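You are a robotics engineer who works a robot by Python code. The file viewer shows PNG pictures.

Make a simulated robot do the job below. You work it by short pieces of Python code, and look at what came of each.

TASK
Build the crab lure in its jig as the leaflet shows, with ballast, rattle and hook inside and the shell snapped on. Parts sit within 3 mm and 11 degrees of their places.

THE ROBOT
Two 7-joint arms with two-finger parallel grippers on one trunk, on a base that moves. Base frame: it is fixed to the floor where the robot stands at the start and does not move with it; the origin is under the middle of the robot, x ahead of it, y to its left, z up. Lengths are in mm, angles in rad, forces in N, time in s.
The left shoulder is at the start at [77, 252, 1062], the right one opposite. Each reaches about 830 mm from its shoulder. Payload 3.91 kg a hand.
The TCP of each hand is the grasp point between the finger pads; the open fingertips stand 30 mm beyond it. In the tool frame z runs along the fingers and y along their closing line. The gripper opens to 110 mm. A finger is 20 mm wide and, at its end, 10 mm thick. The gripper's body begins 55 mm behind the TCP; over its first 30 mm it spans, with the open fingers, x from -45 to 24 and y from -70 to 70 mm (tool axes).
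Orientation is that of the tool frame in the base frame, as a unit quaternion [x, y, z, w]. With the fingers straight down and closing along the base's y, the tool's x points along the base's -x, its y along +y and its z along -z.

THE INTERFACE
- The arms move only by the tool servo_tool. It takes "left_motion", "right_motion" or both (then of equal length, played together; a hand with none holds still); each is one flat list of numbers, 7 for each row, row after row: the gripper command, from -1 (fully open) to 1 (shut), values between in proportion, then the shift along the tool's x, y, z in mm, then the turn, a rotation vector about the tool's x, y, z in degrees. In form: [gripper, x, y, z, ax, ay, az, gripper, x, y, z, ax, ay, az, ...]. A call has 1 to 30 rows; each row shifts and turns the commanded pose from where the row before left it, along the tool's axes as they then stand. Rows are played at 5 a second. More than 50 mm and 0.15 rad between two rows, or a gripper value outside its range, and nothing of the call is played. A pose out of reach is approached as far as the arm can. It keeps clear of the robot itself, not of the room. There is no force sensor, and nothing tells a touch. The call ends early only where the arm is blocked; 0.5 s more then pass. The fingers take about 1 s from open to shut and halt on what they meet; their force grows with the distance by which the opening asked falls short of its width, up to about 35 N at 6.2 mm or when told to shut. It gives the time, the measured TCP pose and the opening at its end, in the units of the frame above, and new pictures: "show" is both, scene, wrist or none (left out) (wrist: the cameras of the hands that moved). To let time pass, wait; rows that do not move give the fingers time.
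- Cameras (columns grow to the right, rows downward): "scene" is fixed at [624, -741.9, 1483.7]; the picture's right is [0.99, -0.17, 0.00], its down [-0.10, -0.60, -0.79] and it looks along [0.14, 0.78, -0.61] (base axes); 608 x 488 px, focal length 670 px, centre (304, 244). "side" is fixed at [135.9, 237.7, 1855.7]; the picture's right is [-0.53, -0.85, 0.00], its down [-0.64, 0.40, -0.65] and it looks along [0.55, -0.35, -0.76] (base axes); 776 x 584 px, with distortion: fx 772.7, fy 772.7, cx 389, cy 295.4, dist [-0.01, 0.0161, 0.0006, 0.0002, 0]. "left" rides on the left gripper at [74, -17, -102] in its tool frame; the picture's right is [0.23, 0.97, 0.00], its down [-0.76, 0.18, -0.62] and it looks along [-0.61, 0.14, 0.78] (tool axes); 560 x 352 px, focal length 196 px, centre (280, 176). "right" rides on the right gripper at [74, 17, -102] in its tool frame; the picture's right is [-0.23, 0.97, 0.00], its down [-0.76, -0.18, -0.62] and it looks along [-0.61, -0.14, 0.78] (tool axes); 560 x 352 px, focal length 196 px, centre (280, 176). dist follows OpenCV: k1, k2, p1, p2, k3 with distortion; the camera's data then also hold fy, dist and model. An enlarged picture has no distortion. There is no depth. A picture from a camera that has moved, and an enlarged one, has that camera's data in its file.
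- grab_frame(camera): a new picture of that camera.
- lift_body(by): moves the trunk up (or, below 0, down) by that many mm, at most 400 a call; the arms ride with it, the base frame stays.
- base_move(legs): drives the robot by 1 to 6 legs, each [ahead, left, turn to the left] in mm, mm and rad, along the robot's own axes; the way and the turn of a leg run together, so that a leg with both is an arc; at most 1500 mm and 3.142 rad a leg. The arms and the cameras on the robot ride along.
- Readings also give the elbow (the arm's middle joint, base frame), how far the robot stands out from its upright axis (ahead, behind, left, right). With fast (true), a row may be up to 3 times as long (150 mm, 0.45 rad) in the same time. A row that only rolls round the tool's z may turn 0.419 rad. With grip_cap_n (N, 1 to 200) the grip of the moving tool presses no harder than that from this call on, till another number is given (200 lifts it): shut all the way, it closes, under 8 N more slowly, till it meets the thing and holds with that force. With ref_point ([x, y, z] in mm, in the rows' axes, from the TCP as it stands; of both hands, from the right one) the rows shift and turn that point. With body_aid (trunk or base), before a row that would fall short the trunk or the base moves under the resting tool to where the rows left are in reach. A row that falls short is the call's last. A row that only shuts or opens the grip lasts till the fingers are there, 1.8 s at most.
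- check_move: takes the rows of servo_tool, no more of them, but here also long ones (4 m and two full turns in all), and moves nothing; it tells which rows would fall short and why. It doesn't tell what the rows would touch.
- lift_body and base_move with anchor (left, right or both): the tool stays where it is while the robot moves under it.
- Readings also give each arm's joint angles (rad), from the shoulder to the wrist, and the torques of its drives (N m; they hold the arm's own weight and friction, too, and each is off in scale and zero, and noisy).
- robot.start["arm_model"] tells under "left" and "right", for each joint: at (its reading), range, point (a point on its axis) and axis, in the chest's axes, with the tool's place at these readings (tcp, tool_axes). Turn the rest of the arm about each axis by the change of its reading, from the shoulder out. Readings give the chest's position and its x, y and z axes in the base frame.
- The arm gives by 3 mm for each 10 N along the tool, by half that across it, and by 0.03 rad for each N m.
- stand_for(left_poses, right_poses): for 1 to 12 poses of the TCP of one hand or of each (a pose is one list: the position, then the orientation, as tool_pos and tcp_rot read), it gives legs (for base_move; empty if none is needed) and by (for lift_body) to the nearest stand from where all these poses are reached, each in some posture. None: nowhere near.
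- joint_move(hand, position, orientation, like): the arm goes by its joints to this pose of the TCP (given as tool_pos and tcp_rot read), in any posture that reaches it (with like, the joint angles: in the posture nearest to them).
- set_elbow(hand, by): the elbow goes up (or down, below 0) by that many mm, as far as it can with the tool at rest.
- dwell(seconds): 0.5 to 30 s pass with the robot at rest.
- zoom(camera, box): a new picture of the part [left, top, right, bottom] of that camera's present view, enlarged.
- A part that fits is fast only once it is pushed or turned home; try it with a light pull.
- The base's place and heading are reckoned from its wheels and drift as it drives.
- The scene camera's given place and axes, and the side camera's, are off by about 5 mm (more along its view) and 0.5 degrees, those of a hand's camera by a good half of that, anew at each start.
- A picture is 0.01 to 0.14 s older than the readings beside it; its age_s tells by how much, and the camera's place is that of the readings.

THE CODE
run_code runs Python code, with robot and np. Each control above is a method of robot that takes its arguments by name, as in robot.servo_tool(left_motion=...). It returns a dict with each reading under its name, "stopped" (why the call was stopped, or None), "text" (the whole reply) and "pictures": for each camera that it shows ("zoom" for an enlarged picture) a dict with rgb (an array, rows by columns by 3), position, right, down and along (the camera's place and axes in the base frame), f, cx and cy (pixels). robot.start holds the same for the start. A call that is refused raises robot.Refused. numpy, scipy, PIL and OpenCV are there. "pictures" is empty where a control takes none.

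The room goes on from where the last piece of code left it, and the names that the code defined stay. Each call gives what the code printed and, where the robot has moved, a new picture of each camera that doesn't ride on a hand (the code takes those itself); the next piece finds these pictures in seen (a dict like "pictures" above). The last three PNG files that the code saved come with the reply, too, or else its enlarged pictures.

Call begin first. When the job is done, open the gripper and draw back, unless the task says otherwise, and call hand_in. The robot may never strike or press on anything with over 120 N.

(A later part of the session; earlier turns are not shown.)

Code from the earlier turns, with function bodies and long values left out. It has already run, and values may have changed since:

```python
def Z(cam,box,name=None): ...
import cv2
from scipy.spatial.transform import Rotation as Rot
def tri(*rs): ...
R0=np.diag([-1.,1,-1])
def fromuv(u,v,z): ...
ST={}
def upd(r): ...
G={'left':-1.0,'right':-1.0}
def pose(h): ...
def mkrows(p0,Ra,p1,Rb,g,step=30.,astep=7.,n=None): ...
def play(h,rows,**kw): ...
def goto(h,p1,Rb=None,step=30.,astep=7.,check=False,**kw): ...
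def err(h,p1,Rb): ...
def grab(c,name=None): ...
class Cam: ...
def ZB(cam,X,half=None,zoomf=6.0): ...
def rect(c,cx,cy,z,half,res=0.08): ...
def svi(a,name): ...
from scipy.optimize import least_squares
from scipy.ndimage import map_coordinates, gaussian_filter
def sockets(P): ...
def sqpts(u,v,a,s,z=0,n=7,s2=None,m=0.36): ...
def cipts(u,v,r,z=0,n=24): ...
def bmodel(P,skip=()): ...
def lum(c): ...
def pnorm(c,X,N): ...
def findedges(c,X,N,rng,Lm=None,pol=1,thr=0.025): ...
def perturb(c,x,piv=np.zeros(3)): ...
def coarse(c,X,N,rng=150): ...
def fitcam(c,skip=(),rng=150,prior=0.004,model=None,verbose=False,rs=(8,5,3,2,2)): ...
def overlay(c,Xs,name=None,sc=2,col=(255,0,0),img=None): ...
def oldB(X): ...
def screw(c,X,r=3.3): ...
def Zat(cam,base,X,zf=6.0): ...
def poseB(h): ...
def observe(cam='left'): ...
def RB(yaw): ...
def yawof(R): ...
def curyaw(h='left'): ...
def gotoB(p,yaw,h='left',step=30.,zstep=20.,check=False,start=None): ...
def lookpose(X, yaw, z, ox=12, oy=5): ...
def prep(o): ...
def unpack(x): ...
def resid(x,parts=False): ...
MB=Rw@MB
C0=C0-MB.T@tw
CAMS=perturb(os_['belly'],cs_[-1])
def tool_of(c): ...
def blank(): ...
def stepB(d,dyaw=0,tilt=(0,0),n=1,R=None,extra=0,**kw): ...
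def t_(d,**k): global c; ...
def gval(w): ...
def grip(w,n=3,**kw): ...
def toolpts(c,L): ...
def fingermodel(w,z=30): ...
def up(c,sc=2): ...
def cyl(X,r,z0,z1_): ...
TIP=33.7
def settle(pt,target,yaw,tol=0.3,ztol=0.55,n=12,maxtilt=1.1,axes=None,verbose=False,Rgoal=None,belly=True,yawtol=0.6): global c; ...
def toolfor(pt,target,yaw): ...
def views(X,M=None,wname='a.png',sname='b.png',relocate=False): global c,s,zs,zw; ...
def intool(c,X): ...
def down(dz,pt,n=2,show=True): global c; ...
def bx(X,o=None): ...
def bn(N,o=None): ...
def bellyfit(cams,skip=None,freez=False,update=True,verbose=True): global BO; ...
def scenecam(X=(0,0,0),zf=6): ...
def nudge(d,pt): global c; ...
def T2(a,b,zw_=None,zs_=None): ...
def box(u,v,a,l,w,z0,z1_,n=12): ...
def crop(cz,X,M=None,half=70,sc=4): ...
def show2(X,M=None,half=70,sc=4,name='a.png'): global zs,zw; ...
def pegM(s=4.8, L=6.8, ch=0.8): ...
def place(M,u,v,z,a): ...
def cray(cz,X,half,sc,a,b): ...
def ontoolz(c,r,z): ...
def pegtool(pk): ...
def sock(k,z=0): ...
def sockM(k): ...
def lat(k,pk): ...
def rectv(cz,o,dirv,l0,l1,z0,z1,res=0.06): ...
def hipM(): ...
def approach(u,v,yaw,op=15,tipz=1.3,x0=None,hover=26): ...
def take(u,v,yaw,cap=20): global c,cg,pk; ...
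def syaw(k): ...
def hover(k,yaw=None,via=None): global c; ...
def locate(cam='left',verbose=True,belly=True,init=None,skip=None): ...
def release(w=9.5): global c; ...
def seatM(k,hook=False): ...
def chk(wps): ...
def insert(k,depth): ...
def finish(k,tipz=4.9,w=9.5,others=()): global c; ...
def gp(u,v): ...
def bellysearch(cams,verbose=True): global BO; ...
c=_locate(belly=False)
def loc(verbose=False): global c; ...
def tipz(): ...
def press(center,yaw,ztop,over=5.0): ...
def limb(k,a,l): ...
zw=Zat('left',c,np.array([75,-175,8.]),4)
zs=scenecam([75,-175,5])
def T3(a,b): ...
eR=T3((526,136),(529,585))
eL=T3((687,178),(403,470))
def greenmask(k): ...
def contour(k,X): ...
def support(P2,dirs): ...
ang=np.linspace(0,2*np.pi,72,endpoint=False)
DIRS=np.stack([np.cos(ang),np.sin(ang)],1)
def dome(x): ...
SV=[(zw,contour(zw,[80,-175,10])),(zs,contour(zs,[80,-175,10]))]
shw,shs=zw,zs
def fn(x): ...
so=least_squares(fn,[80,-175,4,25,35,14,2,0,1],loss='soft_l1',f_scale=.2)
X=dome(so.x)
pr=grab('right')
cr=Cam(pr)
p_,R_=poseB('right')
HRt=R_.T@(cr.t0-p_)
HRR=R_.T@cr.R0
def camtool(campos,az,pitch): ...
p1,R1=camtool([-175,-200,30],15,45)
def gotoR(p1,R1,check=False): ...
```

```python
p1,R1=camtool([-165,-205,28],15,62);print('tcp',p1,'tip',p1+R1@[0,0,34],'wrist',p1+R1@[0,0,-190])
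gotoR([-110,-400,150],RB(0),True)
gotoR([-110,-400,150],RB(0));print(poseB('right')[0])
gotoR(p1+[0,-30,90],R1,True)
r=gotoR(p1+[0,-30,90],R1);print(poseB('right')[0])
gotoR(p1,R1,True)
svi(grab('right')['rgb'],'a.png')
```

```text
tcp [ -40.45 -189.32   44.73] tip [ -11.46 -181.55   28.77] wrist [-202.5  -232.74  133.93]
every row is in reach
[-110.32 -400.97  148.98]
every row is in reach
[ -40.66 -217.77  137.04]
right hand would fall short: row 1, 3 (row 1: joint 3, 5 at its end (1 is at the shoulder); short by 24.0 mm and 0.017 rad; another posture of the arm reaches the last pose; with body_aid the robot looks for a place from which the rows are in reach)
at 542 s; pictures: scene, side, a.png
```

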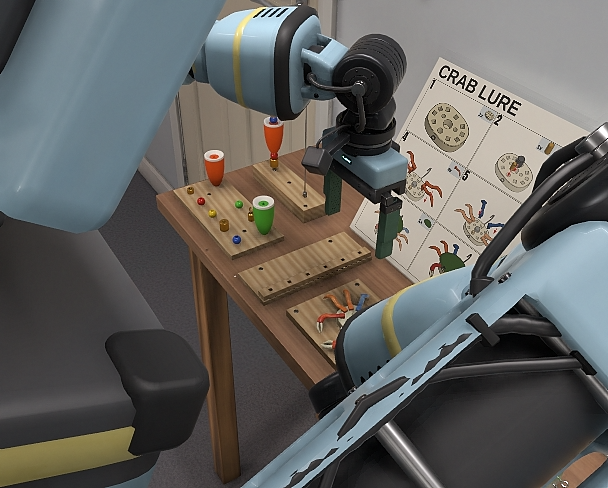

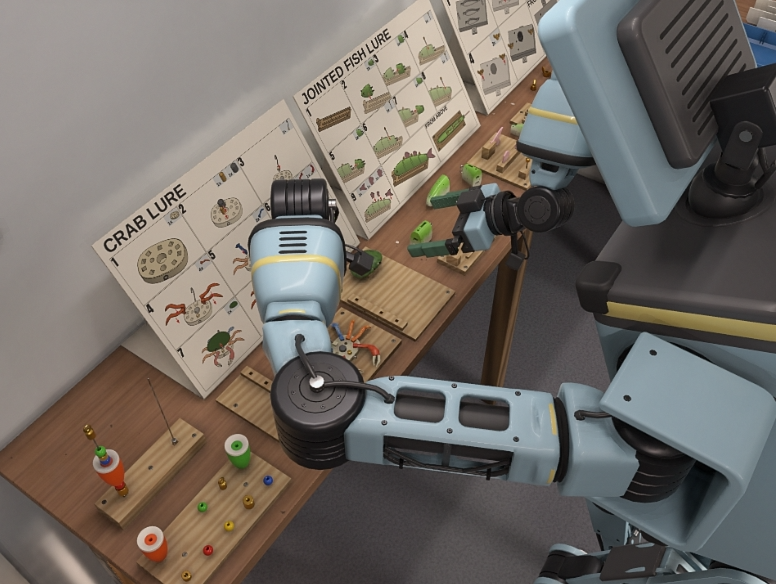

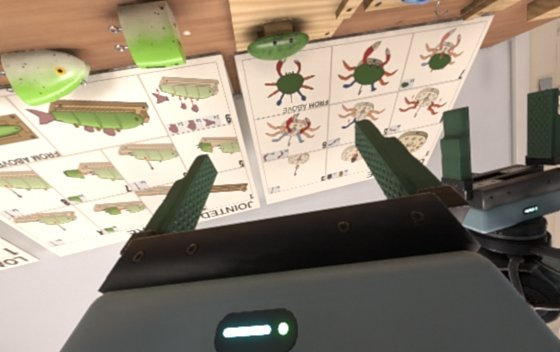

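```python
print(ST['right_joint angles'],ST['right_elbow'],MB@(np.array(ST['right_elbow'])-C0),CAMS.t)
def rview(X,zf=6):
    b=Cam(grab('right'));return Zat('right',b,np.array(X,float),zf)
zr=rview([78,-175,5]);svi(up(zr)[::-1,::-1],'a.png')
for az,pit,cp in[(15,62,[-165,-205,28]),(30,62,[-150,-280,28]),(45,62,[-110,-340,28]),(0,62,[-165,-175,28]),(30,55,[-150,-280,45])]:
    p2,R2=camtool(cp,az,pit);print(az,pit,p2);gotoR(p2,R2,True)
```

```text
[2.569, 0.108, -2.559, 2.26, -2.866, 1.161, -0.59] [811.0, -567.9, 1324.4] [-192.1  -418.32  488.71] [-424.85 -505.4   641.62]
15 62 [ -40.45 -189.32   44.73]
right hand would fall short: row 1, 3 (row 1: joint 3, 5 at its end (1 is at the shoulder); short by 24.0 mm and 0.017 rad; another posture of the arm reaches the last pose; with body_aid the robot looks for a place from which the rows are in reach)
30 62 [ -33.76 -232.62   44.73]
right hand would fall short: row 1, 2, 3, 4 (row 1: joint 3, 5 at its end (1 is at the shoulder); short by 24.0 mm and 0.07 rad; another posture of the arm reaches the last pose; with body_aid the robot looks for a place from which the rows are in reach)
45 62 [  -9.98 -264.15   44.73]
right hand would fall short: row 1, 2, 3, 4, 5, 6 (row 1: joint 3, 5 at its end (1 is at the shoulder); short by 19.0 mm and 0.087 rad; another posture of the arm reaches the last pose; with body_aid the robot looks for a place from which the rows are in reach)
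0 62 [ -40.64 -192.09   44.73]
every row is in reach
30 55 [ -32.79 -232.07   46.45]
right hand would fall short: row 1, 2, 3, 4 (row 1: joint 3, 5 at its end (1 is at the shoulder); short by 24.0 mm and 0.07 rad; another posture of the arm reaches the last pose; with body_aid the robot looks for a place from which the rows are in reach)
at 542 s; pictures: scene, side, a.png
```

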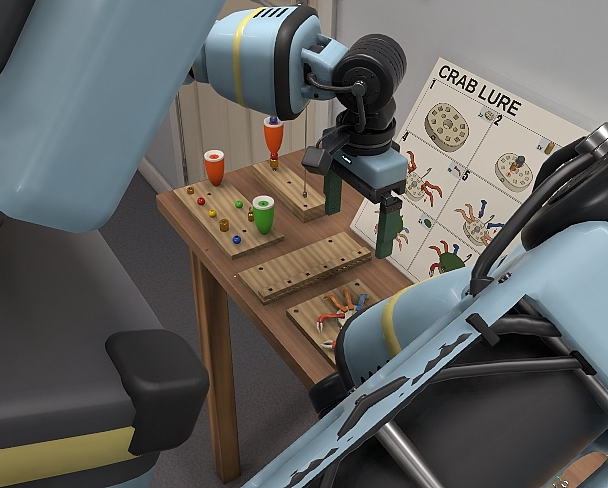

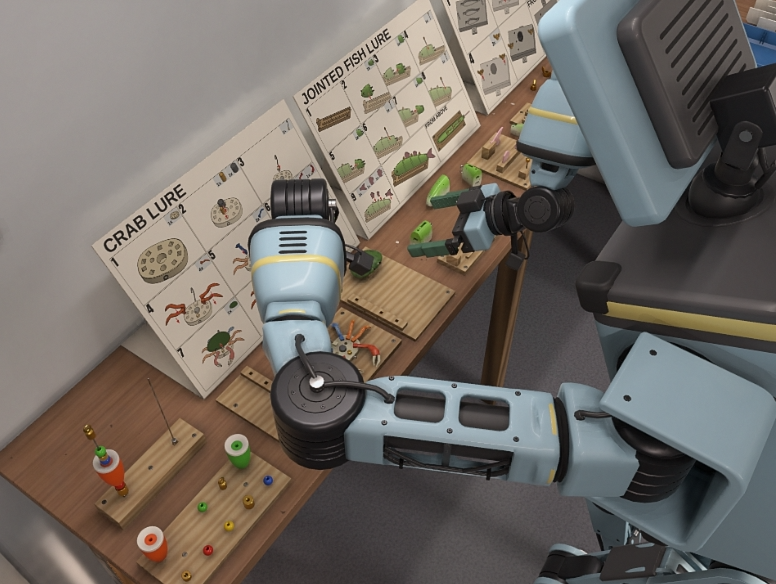

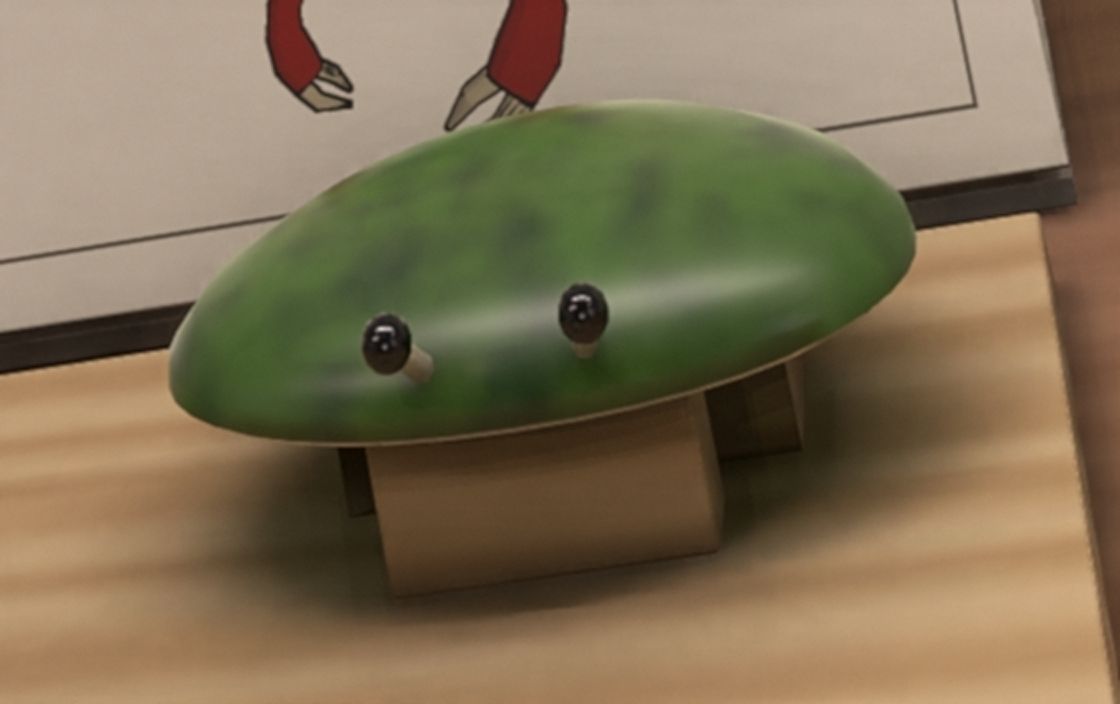

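```python
p2,R2=camtool([-165,-175,28],0,62);r=gotoR(p2,R2);print(poseB('right')[0],ST['right_joint angles'])
play('right',[[G['right'],0,0,0,0,0,0]]*3)
zr=rview([78,-175,5]);svi(up(zr)[::-1,::-1],'a.png');svi(grab('right')['rgb'][::-1,::-1],'b.png')
```

```text
[ -42.12 -192.27   43.15] [2.194, 0.0, -2.452, 2.023, -2.73, 1.468, -0.611]
at 544 s; pictures: scene, side, a.png, b.png
```

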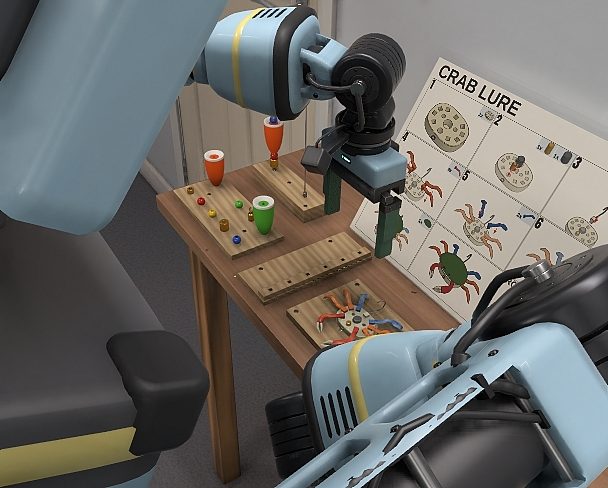

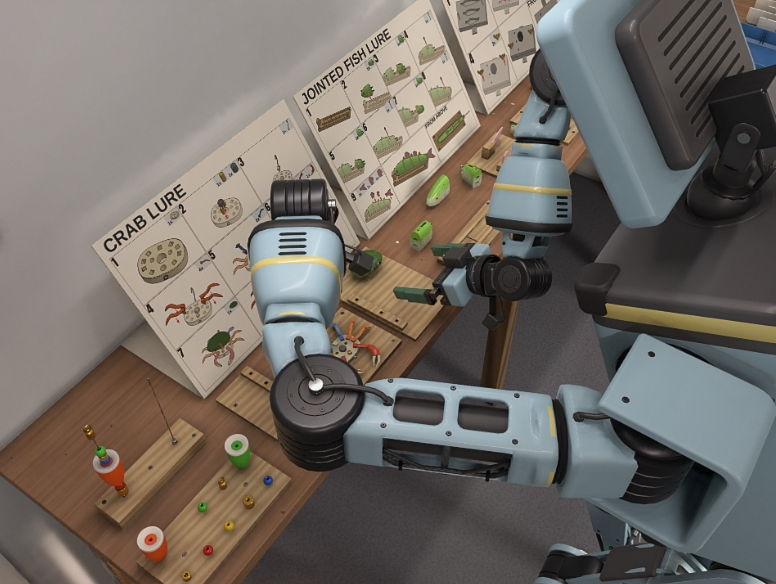

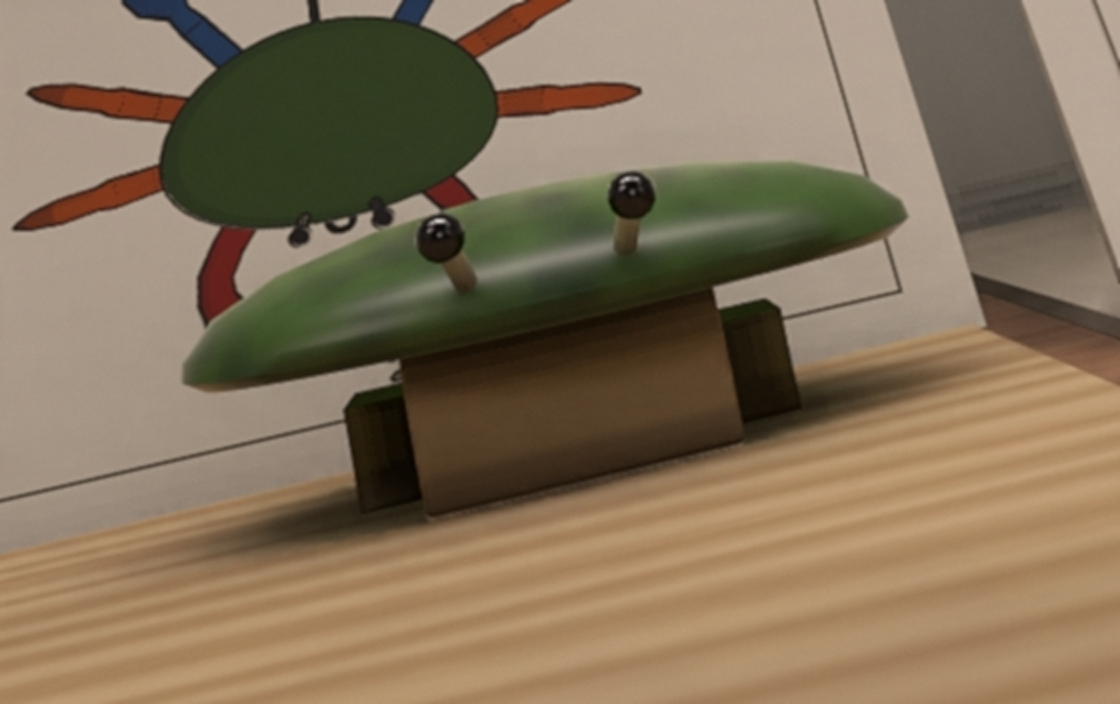

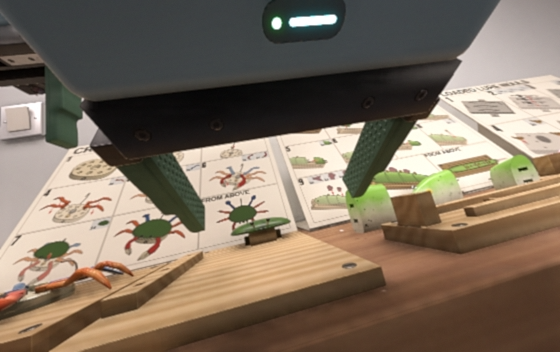

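```python
def flip(a,b,W_=1120,H_=704): return np.array([(W_-a)/2,(H_-b)/2])
obs=[(eL,flip(440,239)),(eR,flip(632,194)),(np.array([61.5,-160.8,-12]),flip(428,517)),(np.array([61.5,-189.4,-12]),flip(744,440))]
def fn(x):
    d=perturb(zr,x,zr.t);return np.r_[np.concatenate([d.proj(X)-m for X,m in obs])/.5,x[:3]/.006,x[3:]/3]
so=least_squares(fn,np.zeros(6),x_scale=[.01]*3+[1]*3);zr2=perturb(zr,so.x,zr.t);print(so.x,so.fun[:8])
def onu(k,q,u):
    o,d=k.ray(*q);return o+d*(u-o[0])/d[0]
for nm,q,u in[('left end',flip(183,374),75),('right end',flip(908,214),75),('top',flip(540,183),80),('front block top',flip(714,287),61.5),('mid bar bottom R',flip(802,408),76),('mid bar top R',flip(782,306),76),('mid bar bottom L',flip(362,512),76),('underside L',flip(205,391),70)]:
    print(nm,onu(zr2,q,u),'on tray',zr2.onz(*q,-12))
im=rectv(zr2,[75,-175,0],[0,-1,0],-45,45,-15,22,0.08);svi(im,'a.png')
svi(rect(shw,78,-175,4.5,42),'b.png')
```

```text
[ 0.01  0.02 -0.    2.95  0.95 -1.72] [ 1.63  3.98  0.3   1.03 -5.9  -1.17  4.02 -4.02]
left end [  75.   -139.04    4.42] on tray [ 283.73 -107.01  -12.  ]
right end [  75.   -211.39    3.76] on tray [ 268.59 -240.04  -12.  ]
top [  80.   -175.99   14.52] on tray [ 819.64 -176.35  -12.  ]
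front block top [  61.5  -189.97    2.35] on tray [ 216.51 -199.62  -12.  ]
mid bar bottom R [  76.   -197.    -12.31] on tray [  73.92 -196.82  -12.  ]
mid bar top R [  76.   -197.13   -2.29] on tray [ 167.38 -205.19  -12.  ]
mid bar bottom L [  76.   -153.24  -12.12] on tray [  75.16 -153.32  -12.  ]
underside L [  70.   -141.53    2.84] on tray [ 240.3  -116.64  -12.  ]
at 544 s; pictures: a.png, b.png
```

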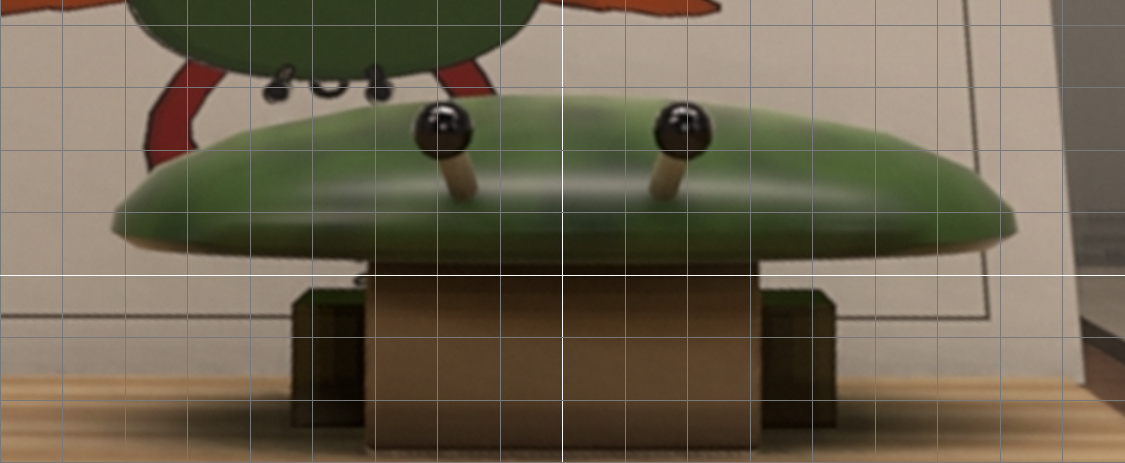

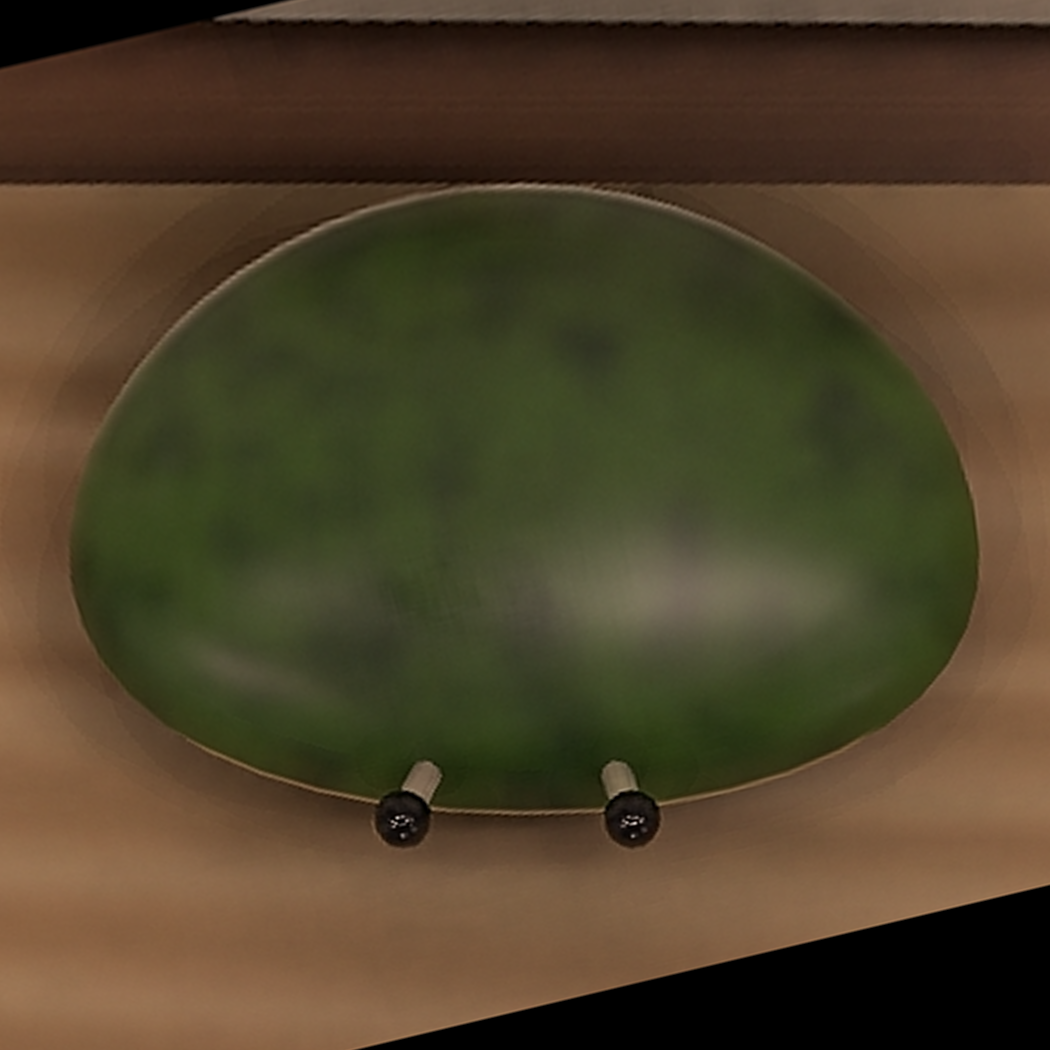

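```python
p2,R2=camtool([-205,-185,28],0,62);gotoR(p2,R2,True)
r=gotoR(p2,R2);print(poseB('right')[0],ST['right_joint angles'])
grip(86,2)
pt=np.array([0,0,TIP]);sh=np.array([75.8,-175.0,0])
gotoB([70,-100,120],0)
gotoB(toolfor(pt,sh+[0,0,35],0),0)
settle(pt,sh+[0,0,16],0,tol=.8,maxtilt=.5,belly=False)
stepB([0,0,-12],R=c.Rt,n=4,extra=1)
settle(pt,sh+[0,0,1.7],0,tol=.35,axes=(.5,1),maxtilt=.4,belly=False,n=16,yawtol=.4)
zw=Zat('left',c,sh+[0,0,8],3);svi(up(zw),'a.png')
zr=rview([78,-175,12],5);svi(up(zr)[::-1,::-1],'b.png');print(ST['left_joint angles'])
```

```text
every row is in reach
[ -80.23 -202.8    44.27] [2.185, -0.005, -2.45, 2.142, -2.721, 1.588, -0.565]
settled after 3 err [-0.08  0.14 -0.12] rot [-0.25  0.57 -0.2 ] scr 2 0.01 edges 0
settled after 1 err [-0.08 -0.17 -0.03] rot [-0.18 -0.08 -0.22] scr 2 0.01 edges 0
[1.82, -0.204, -1.606, 0.539, -1.658, 1.429, -2.388]
at 556 s; pictures: scene, side, a.png, b.png
```

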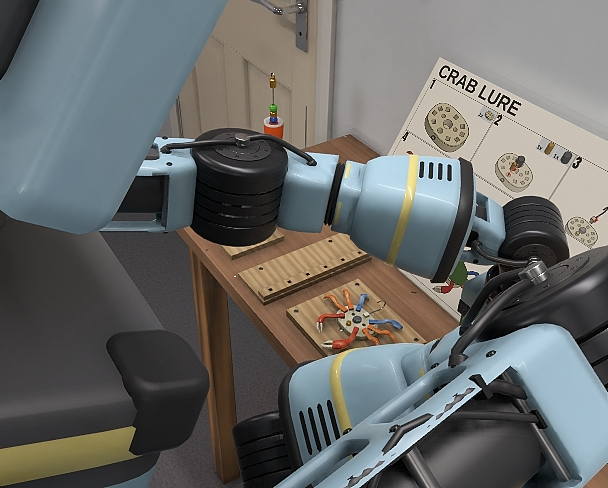

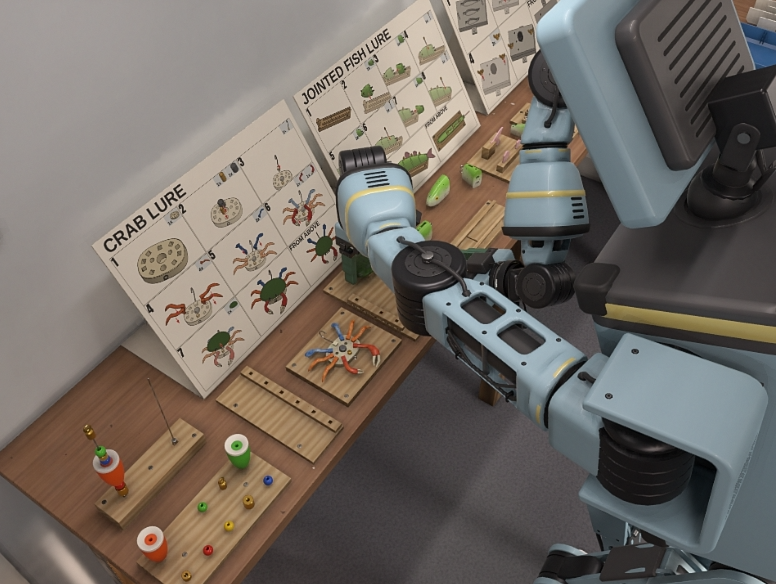

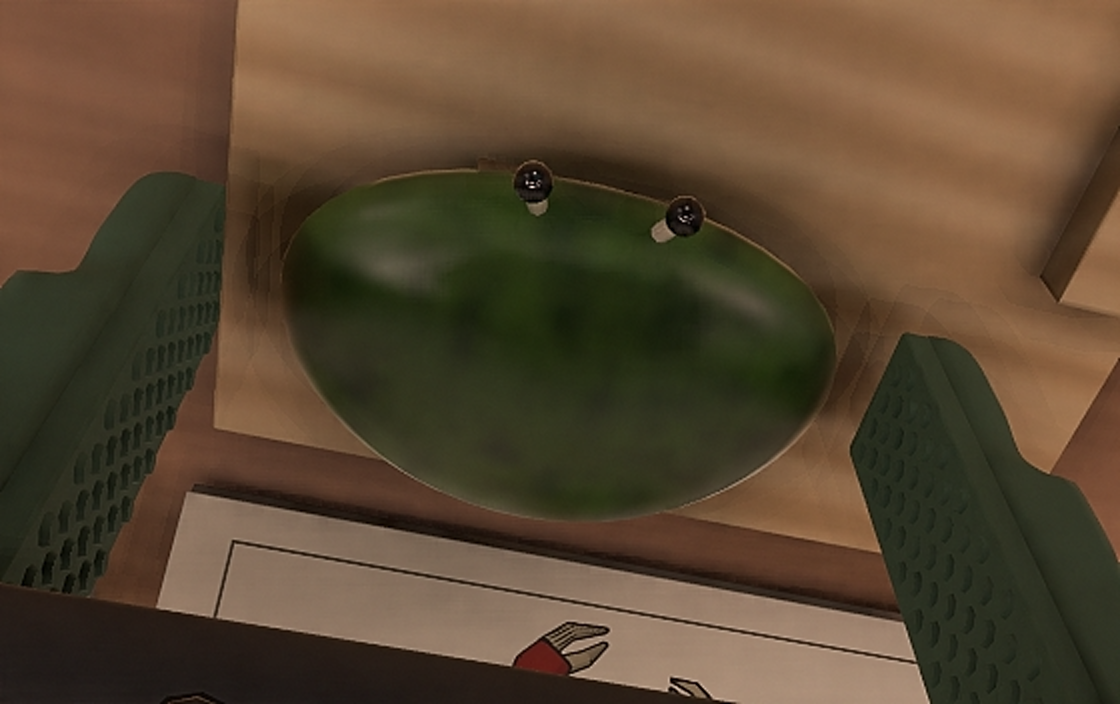

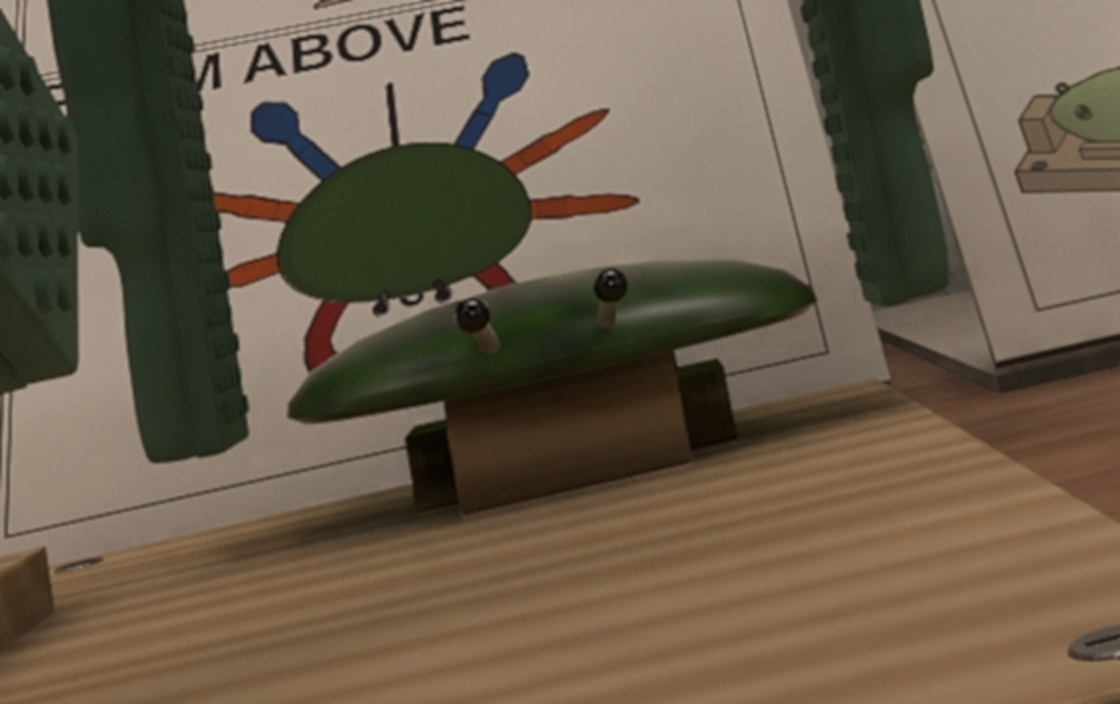

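```python
def eyefit(k,X,r=2.3):
    """centre of the dark eye ball near X, by edge fit"""
    q=k.proj(X);d=(X-k.t);d/=np.linalg.norm(d);a=np.cross(d,[0,0,1.]);a/=np.linalg.norm(a);b=np.cross(d,a)
    t=np.linspace(0,2*np.pi,40,endpoint=False);ring=k.proj(X+r*(np.cos(t)[:,None]*a+np.sin(t)[:,None]*b))-q;n=ring/np.linalg.norm(ring,axis=1)[:,None]
    L=gaussian_filter(np.log(k.img.astype(float).max(2)+6),0.7)
    def score(cn):
        p1=cn+ring+n*1.2-.5;p0=cn+ring-n*1.2-.5
        return np.clip(map_coordinates(L,[p1[:,1],p1[:,0]],order=1)-map_coordinates(L,[p0[:,1],p0[:,0]],order=1),-.5,.5).mean()
    best=q
    for st,rg in((1.5,18),(.25,1.5)):
        cand=[best+[i,j] for i in np.arange(-rg,rg+.01,st) for j in np.arange(-rg,rg+.01,st)];ss=[score(x) for x in cand];best=cand[int(np.argmax(ss))]
    return best,max(ss)
def eyes(Xs):
    z=Zat('left',c,np.mean(Xs,0));out=[eyefit(z,np.array(X)) for X in Xs];return z,[o[0] for o in out],[round(o[1],2) for o in out]
z,q,sc=eyes([eL,eR]);print(np.array(q)-z.proj(np.array([eL,eR])),sc)
# re-triangulate eyes with the same detector
eL2,e1=tri(shw.ray(*eyefit(shw,eL)[0]),shs.ray(*eyefit(shs,eL)[0]));eR2,e2=tri(shw.ray(*eyefit(shw,eR)[0]),shs.ray(*eyefit(shs,eR)[0]));print(eL2,e1,eR2,e2)
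print(np.array(q)-z.proj(np.array([eL2,eR2])))
q_pre=[(x-[z.cx,z.cy])/z.f for x in q];c_pre=c
print(grip(76,2));print(grip(40,5,grip_cap_n=22))
loc(True);cg=c;z,q,sc=eyes([eL2,eR2]);print(np.array(q)-z.proj(np.array([eL2,eR2])),sc)
overlay(z,[eL2,eR2],'a.png',col=(0,255,255))
zr=rview([78,-175,12],5);svi(up(zr)[::-1,::-1],'b.png')
```

```text
[[ 5.25  1.75]
 [ 5.5  -2.  ]] [np.float64(0.16), np.float64(0.16)]
[  53.02 -166.27   12.71] [0.08, 0.08] [  53.01 -183.79   12.62] [0.0, 0.0]
[[ 5.98  0.81]
 [ 5.03 -2.38]]
76.0
70.1
tool [  75.88 -175.07   35.38] yaw 0.20 tilt [0.19 0.08] | read [  75.21 -174.17   35.  ] | scr 2 0.01 edges 0 BO [-0.29 -0.14 -0.38  0.  ]
[[0.   1.25]
 [4.   0.25]] [np.float64(0.17), np.float64(0.15)]
at 560 s; pictures: scene, side, a.png, b.png
```

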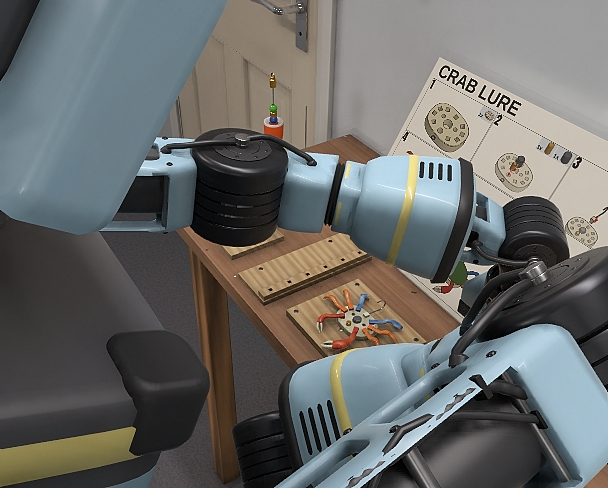

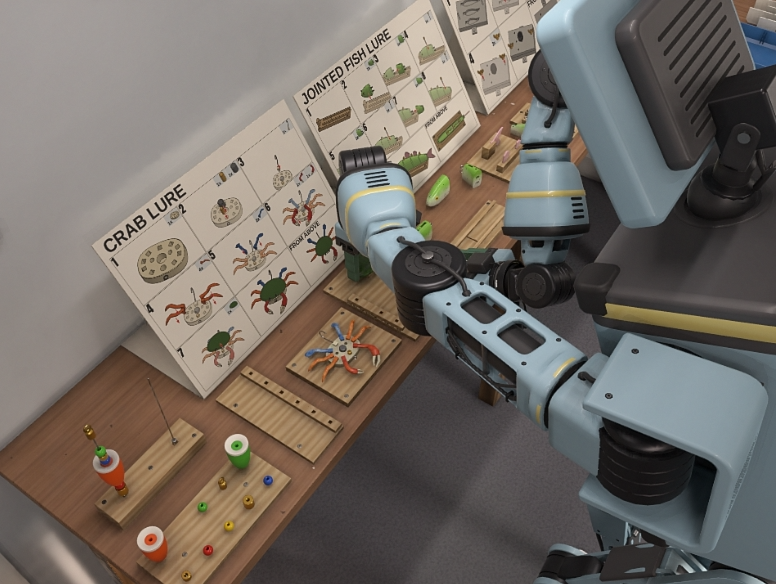

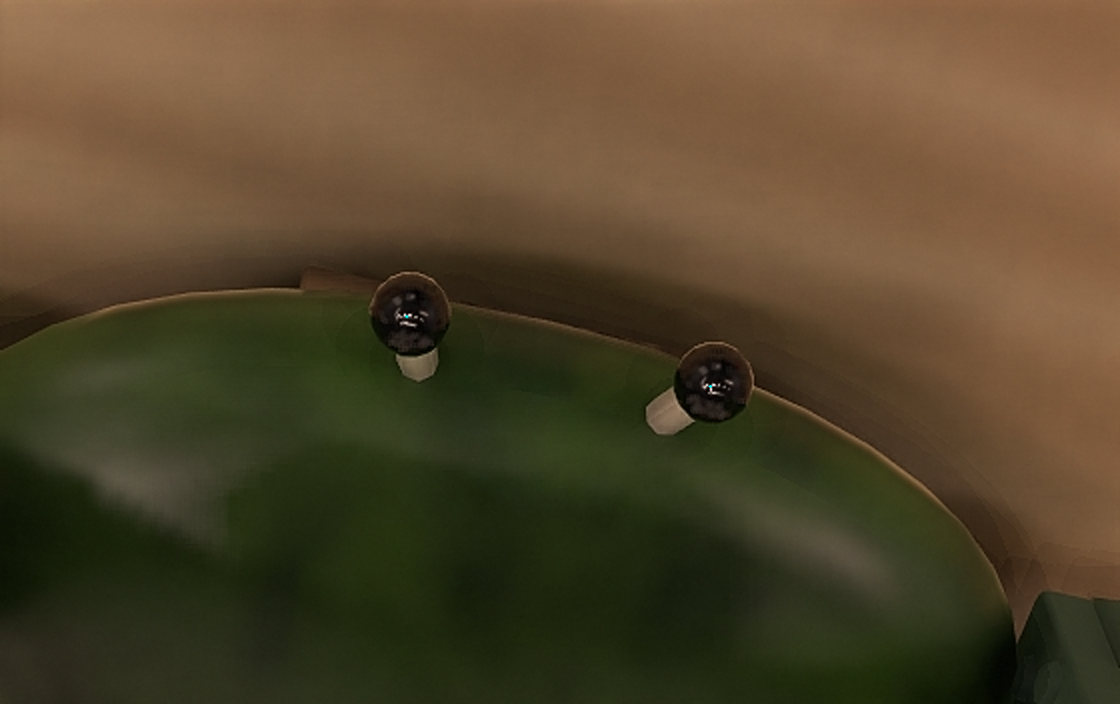

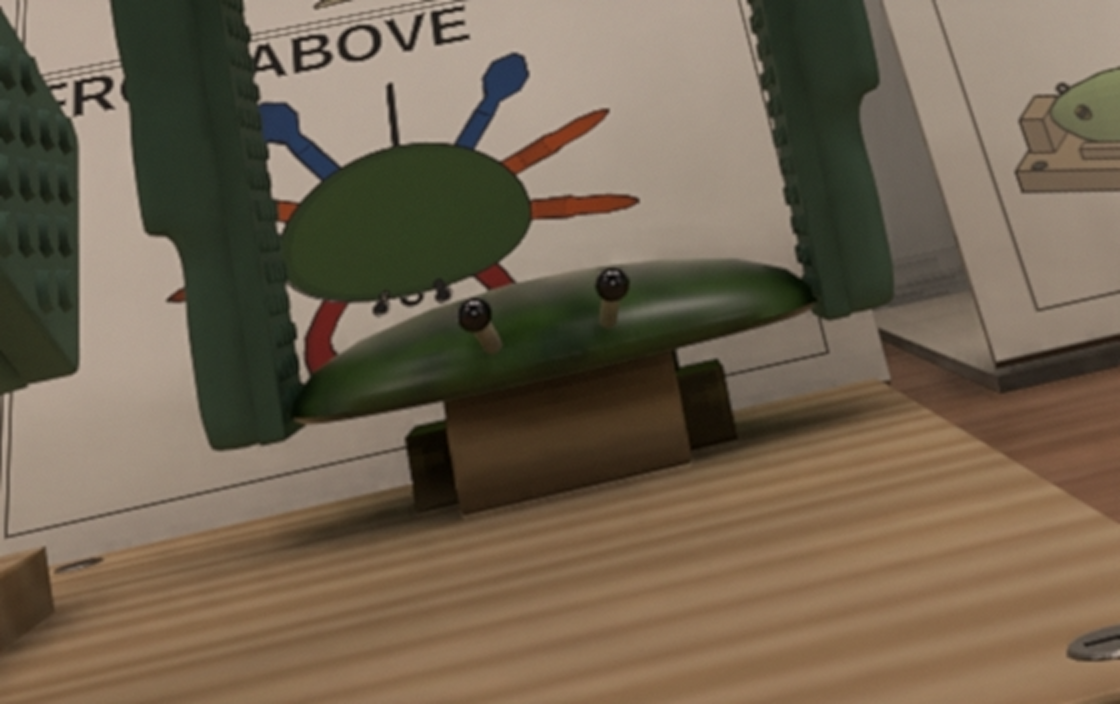

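```python
def wz(): return Z('left',[190,95,370,208.14])['rgb']
ref=wz();eT=intool(cg,[eL2,eR2])
stepB([0,0,6],R=c.Rt,n=4,extra=2);loc(True);print(ST['left_gripper_width'])
i1=up(rview([78,-175,12],5))[::-1,::-1]
stepB([0,0,22],R=c.Rt,n=5,extra=2);loc(True);print(ST['left_gripper_width'])
zr=rview([78,-175,20],5);svi(i1,'a.png');svi(up(zr)[::-1,::-1],'b.png')
z=Zat('left',c,toolpts(c,eT).mean(0)+[5,0,0],3.5);overlay(z,toolpts(c,eT),'c.png',col=(0,255,255))
```

```text
tool [  76.32 -175.17   41.89] yaw 0.20 tilt [0.15 0.15] | read [  76.84 -175.2    42.1 ] | scr 2 0.00 edges 0 BO [-0.29 -0.14 -0.38  0.  ]
70.1
tool [  76.21 -174.74   64.11] yaw 0.19 tilt [0.13 0.09] | read [  75.68 -175.14   64.4 ] | scr 3 0.04 edges 0 BO [-0.29 -0.14 -0.38  0.  ]
70.1
at 563 s; pictures: scene, side, a.png, b.png, c.png
```

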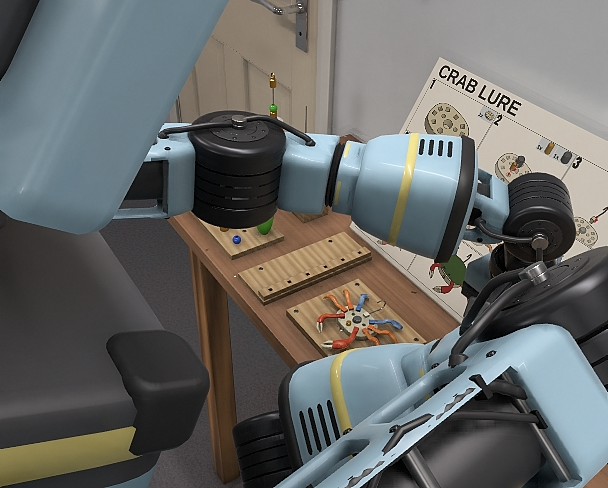

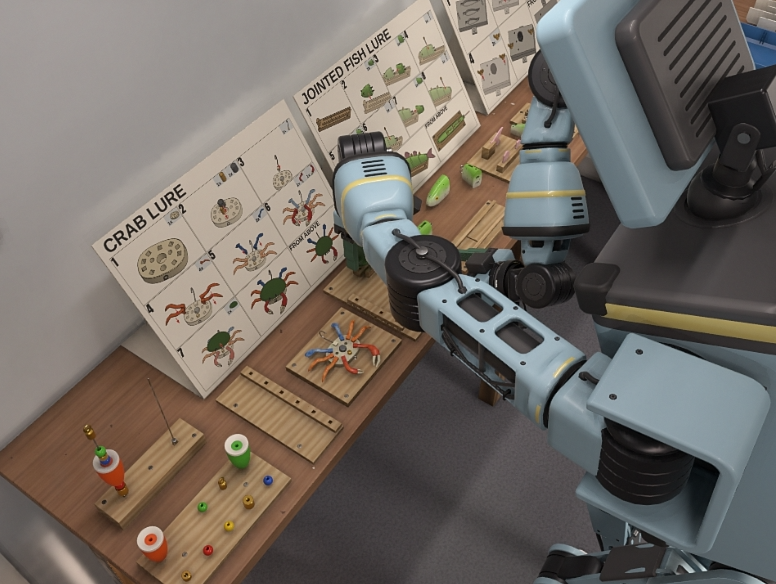

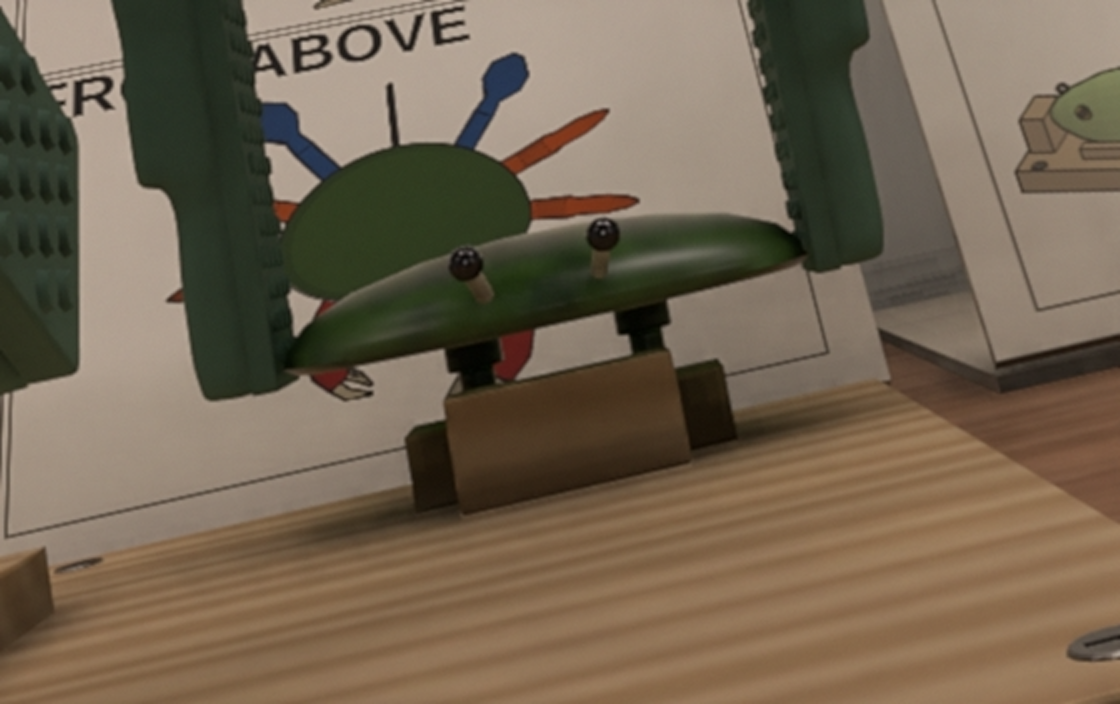

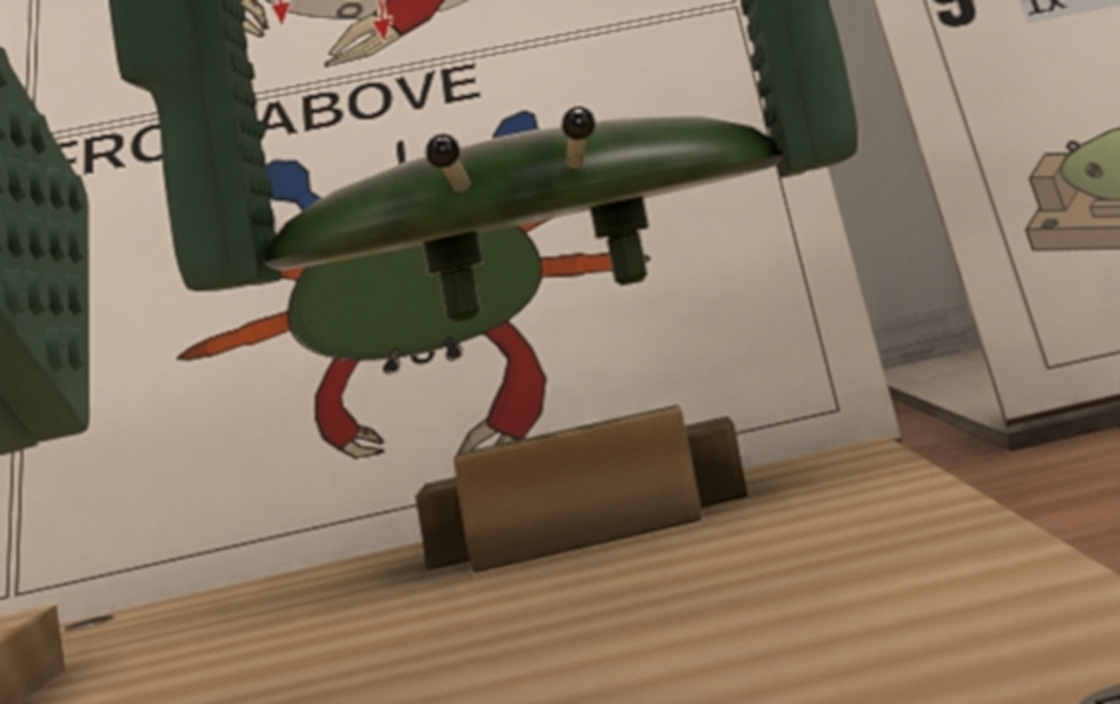

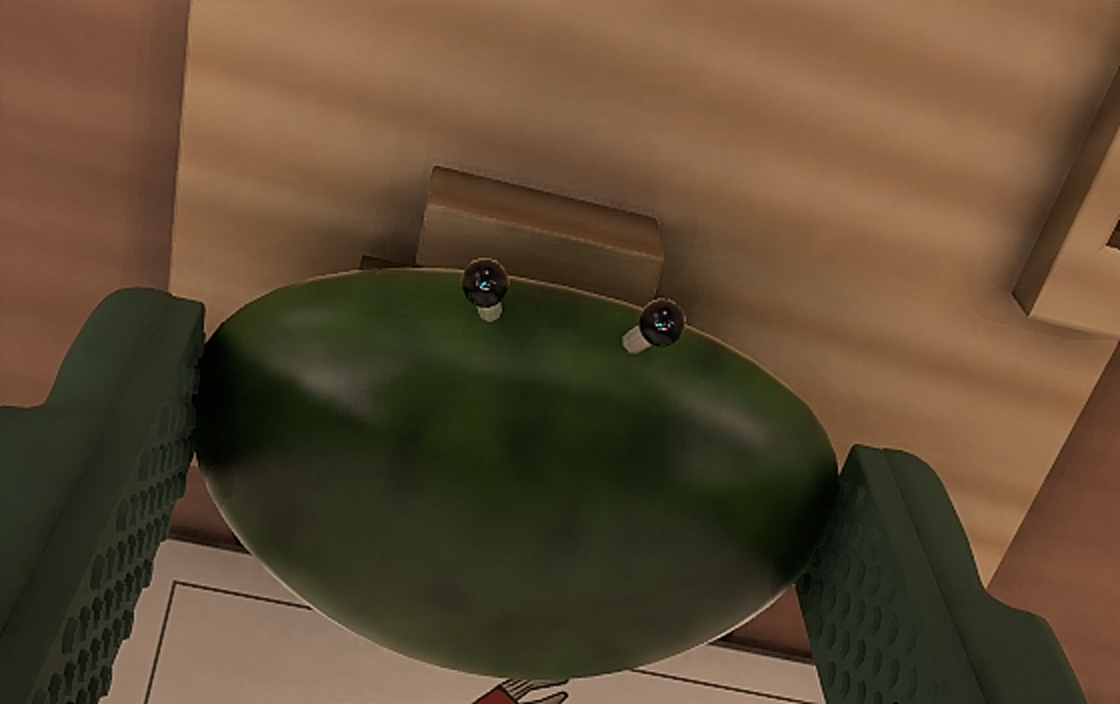

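```python
stepB([5,15,45],R=c.Rt,n=6,extra=2);loc(True);print(ST['left_gripper_width'])
z=Zat('left',c,np.array([78,-175,-2.]));svi(up(z),'a.png');zst=z
svi(rect(z,78,-175,-2,30),'b.png')
```

```text
tool [  81.18 -160.39  108.69] yaw 0.20 tilt [0.11 0.17] | read [  80.74 -160.02  108.  ] | scr 4 0.14 edges 0 BO [-0.29 -0.14 -0.38  0.  ]
70.1
at 564 s; pictures: scene, side, a.png, b.png
```

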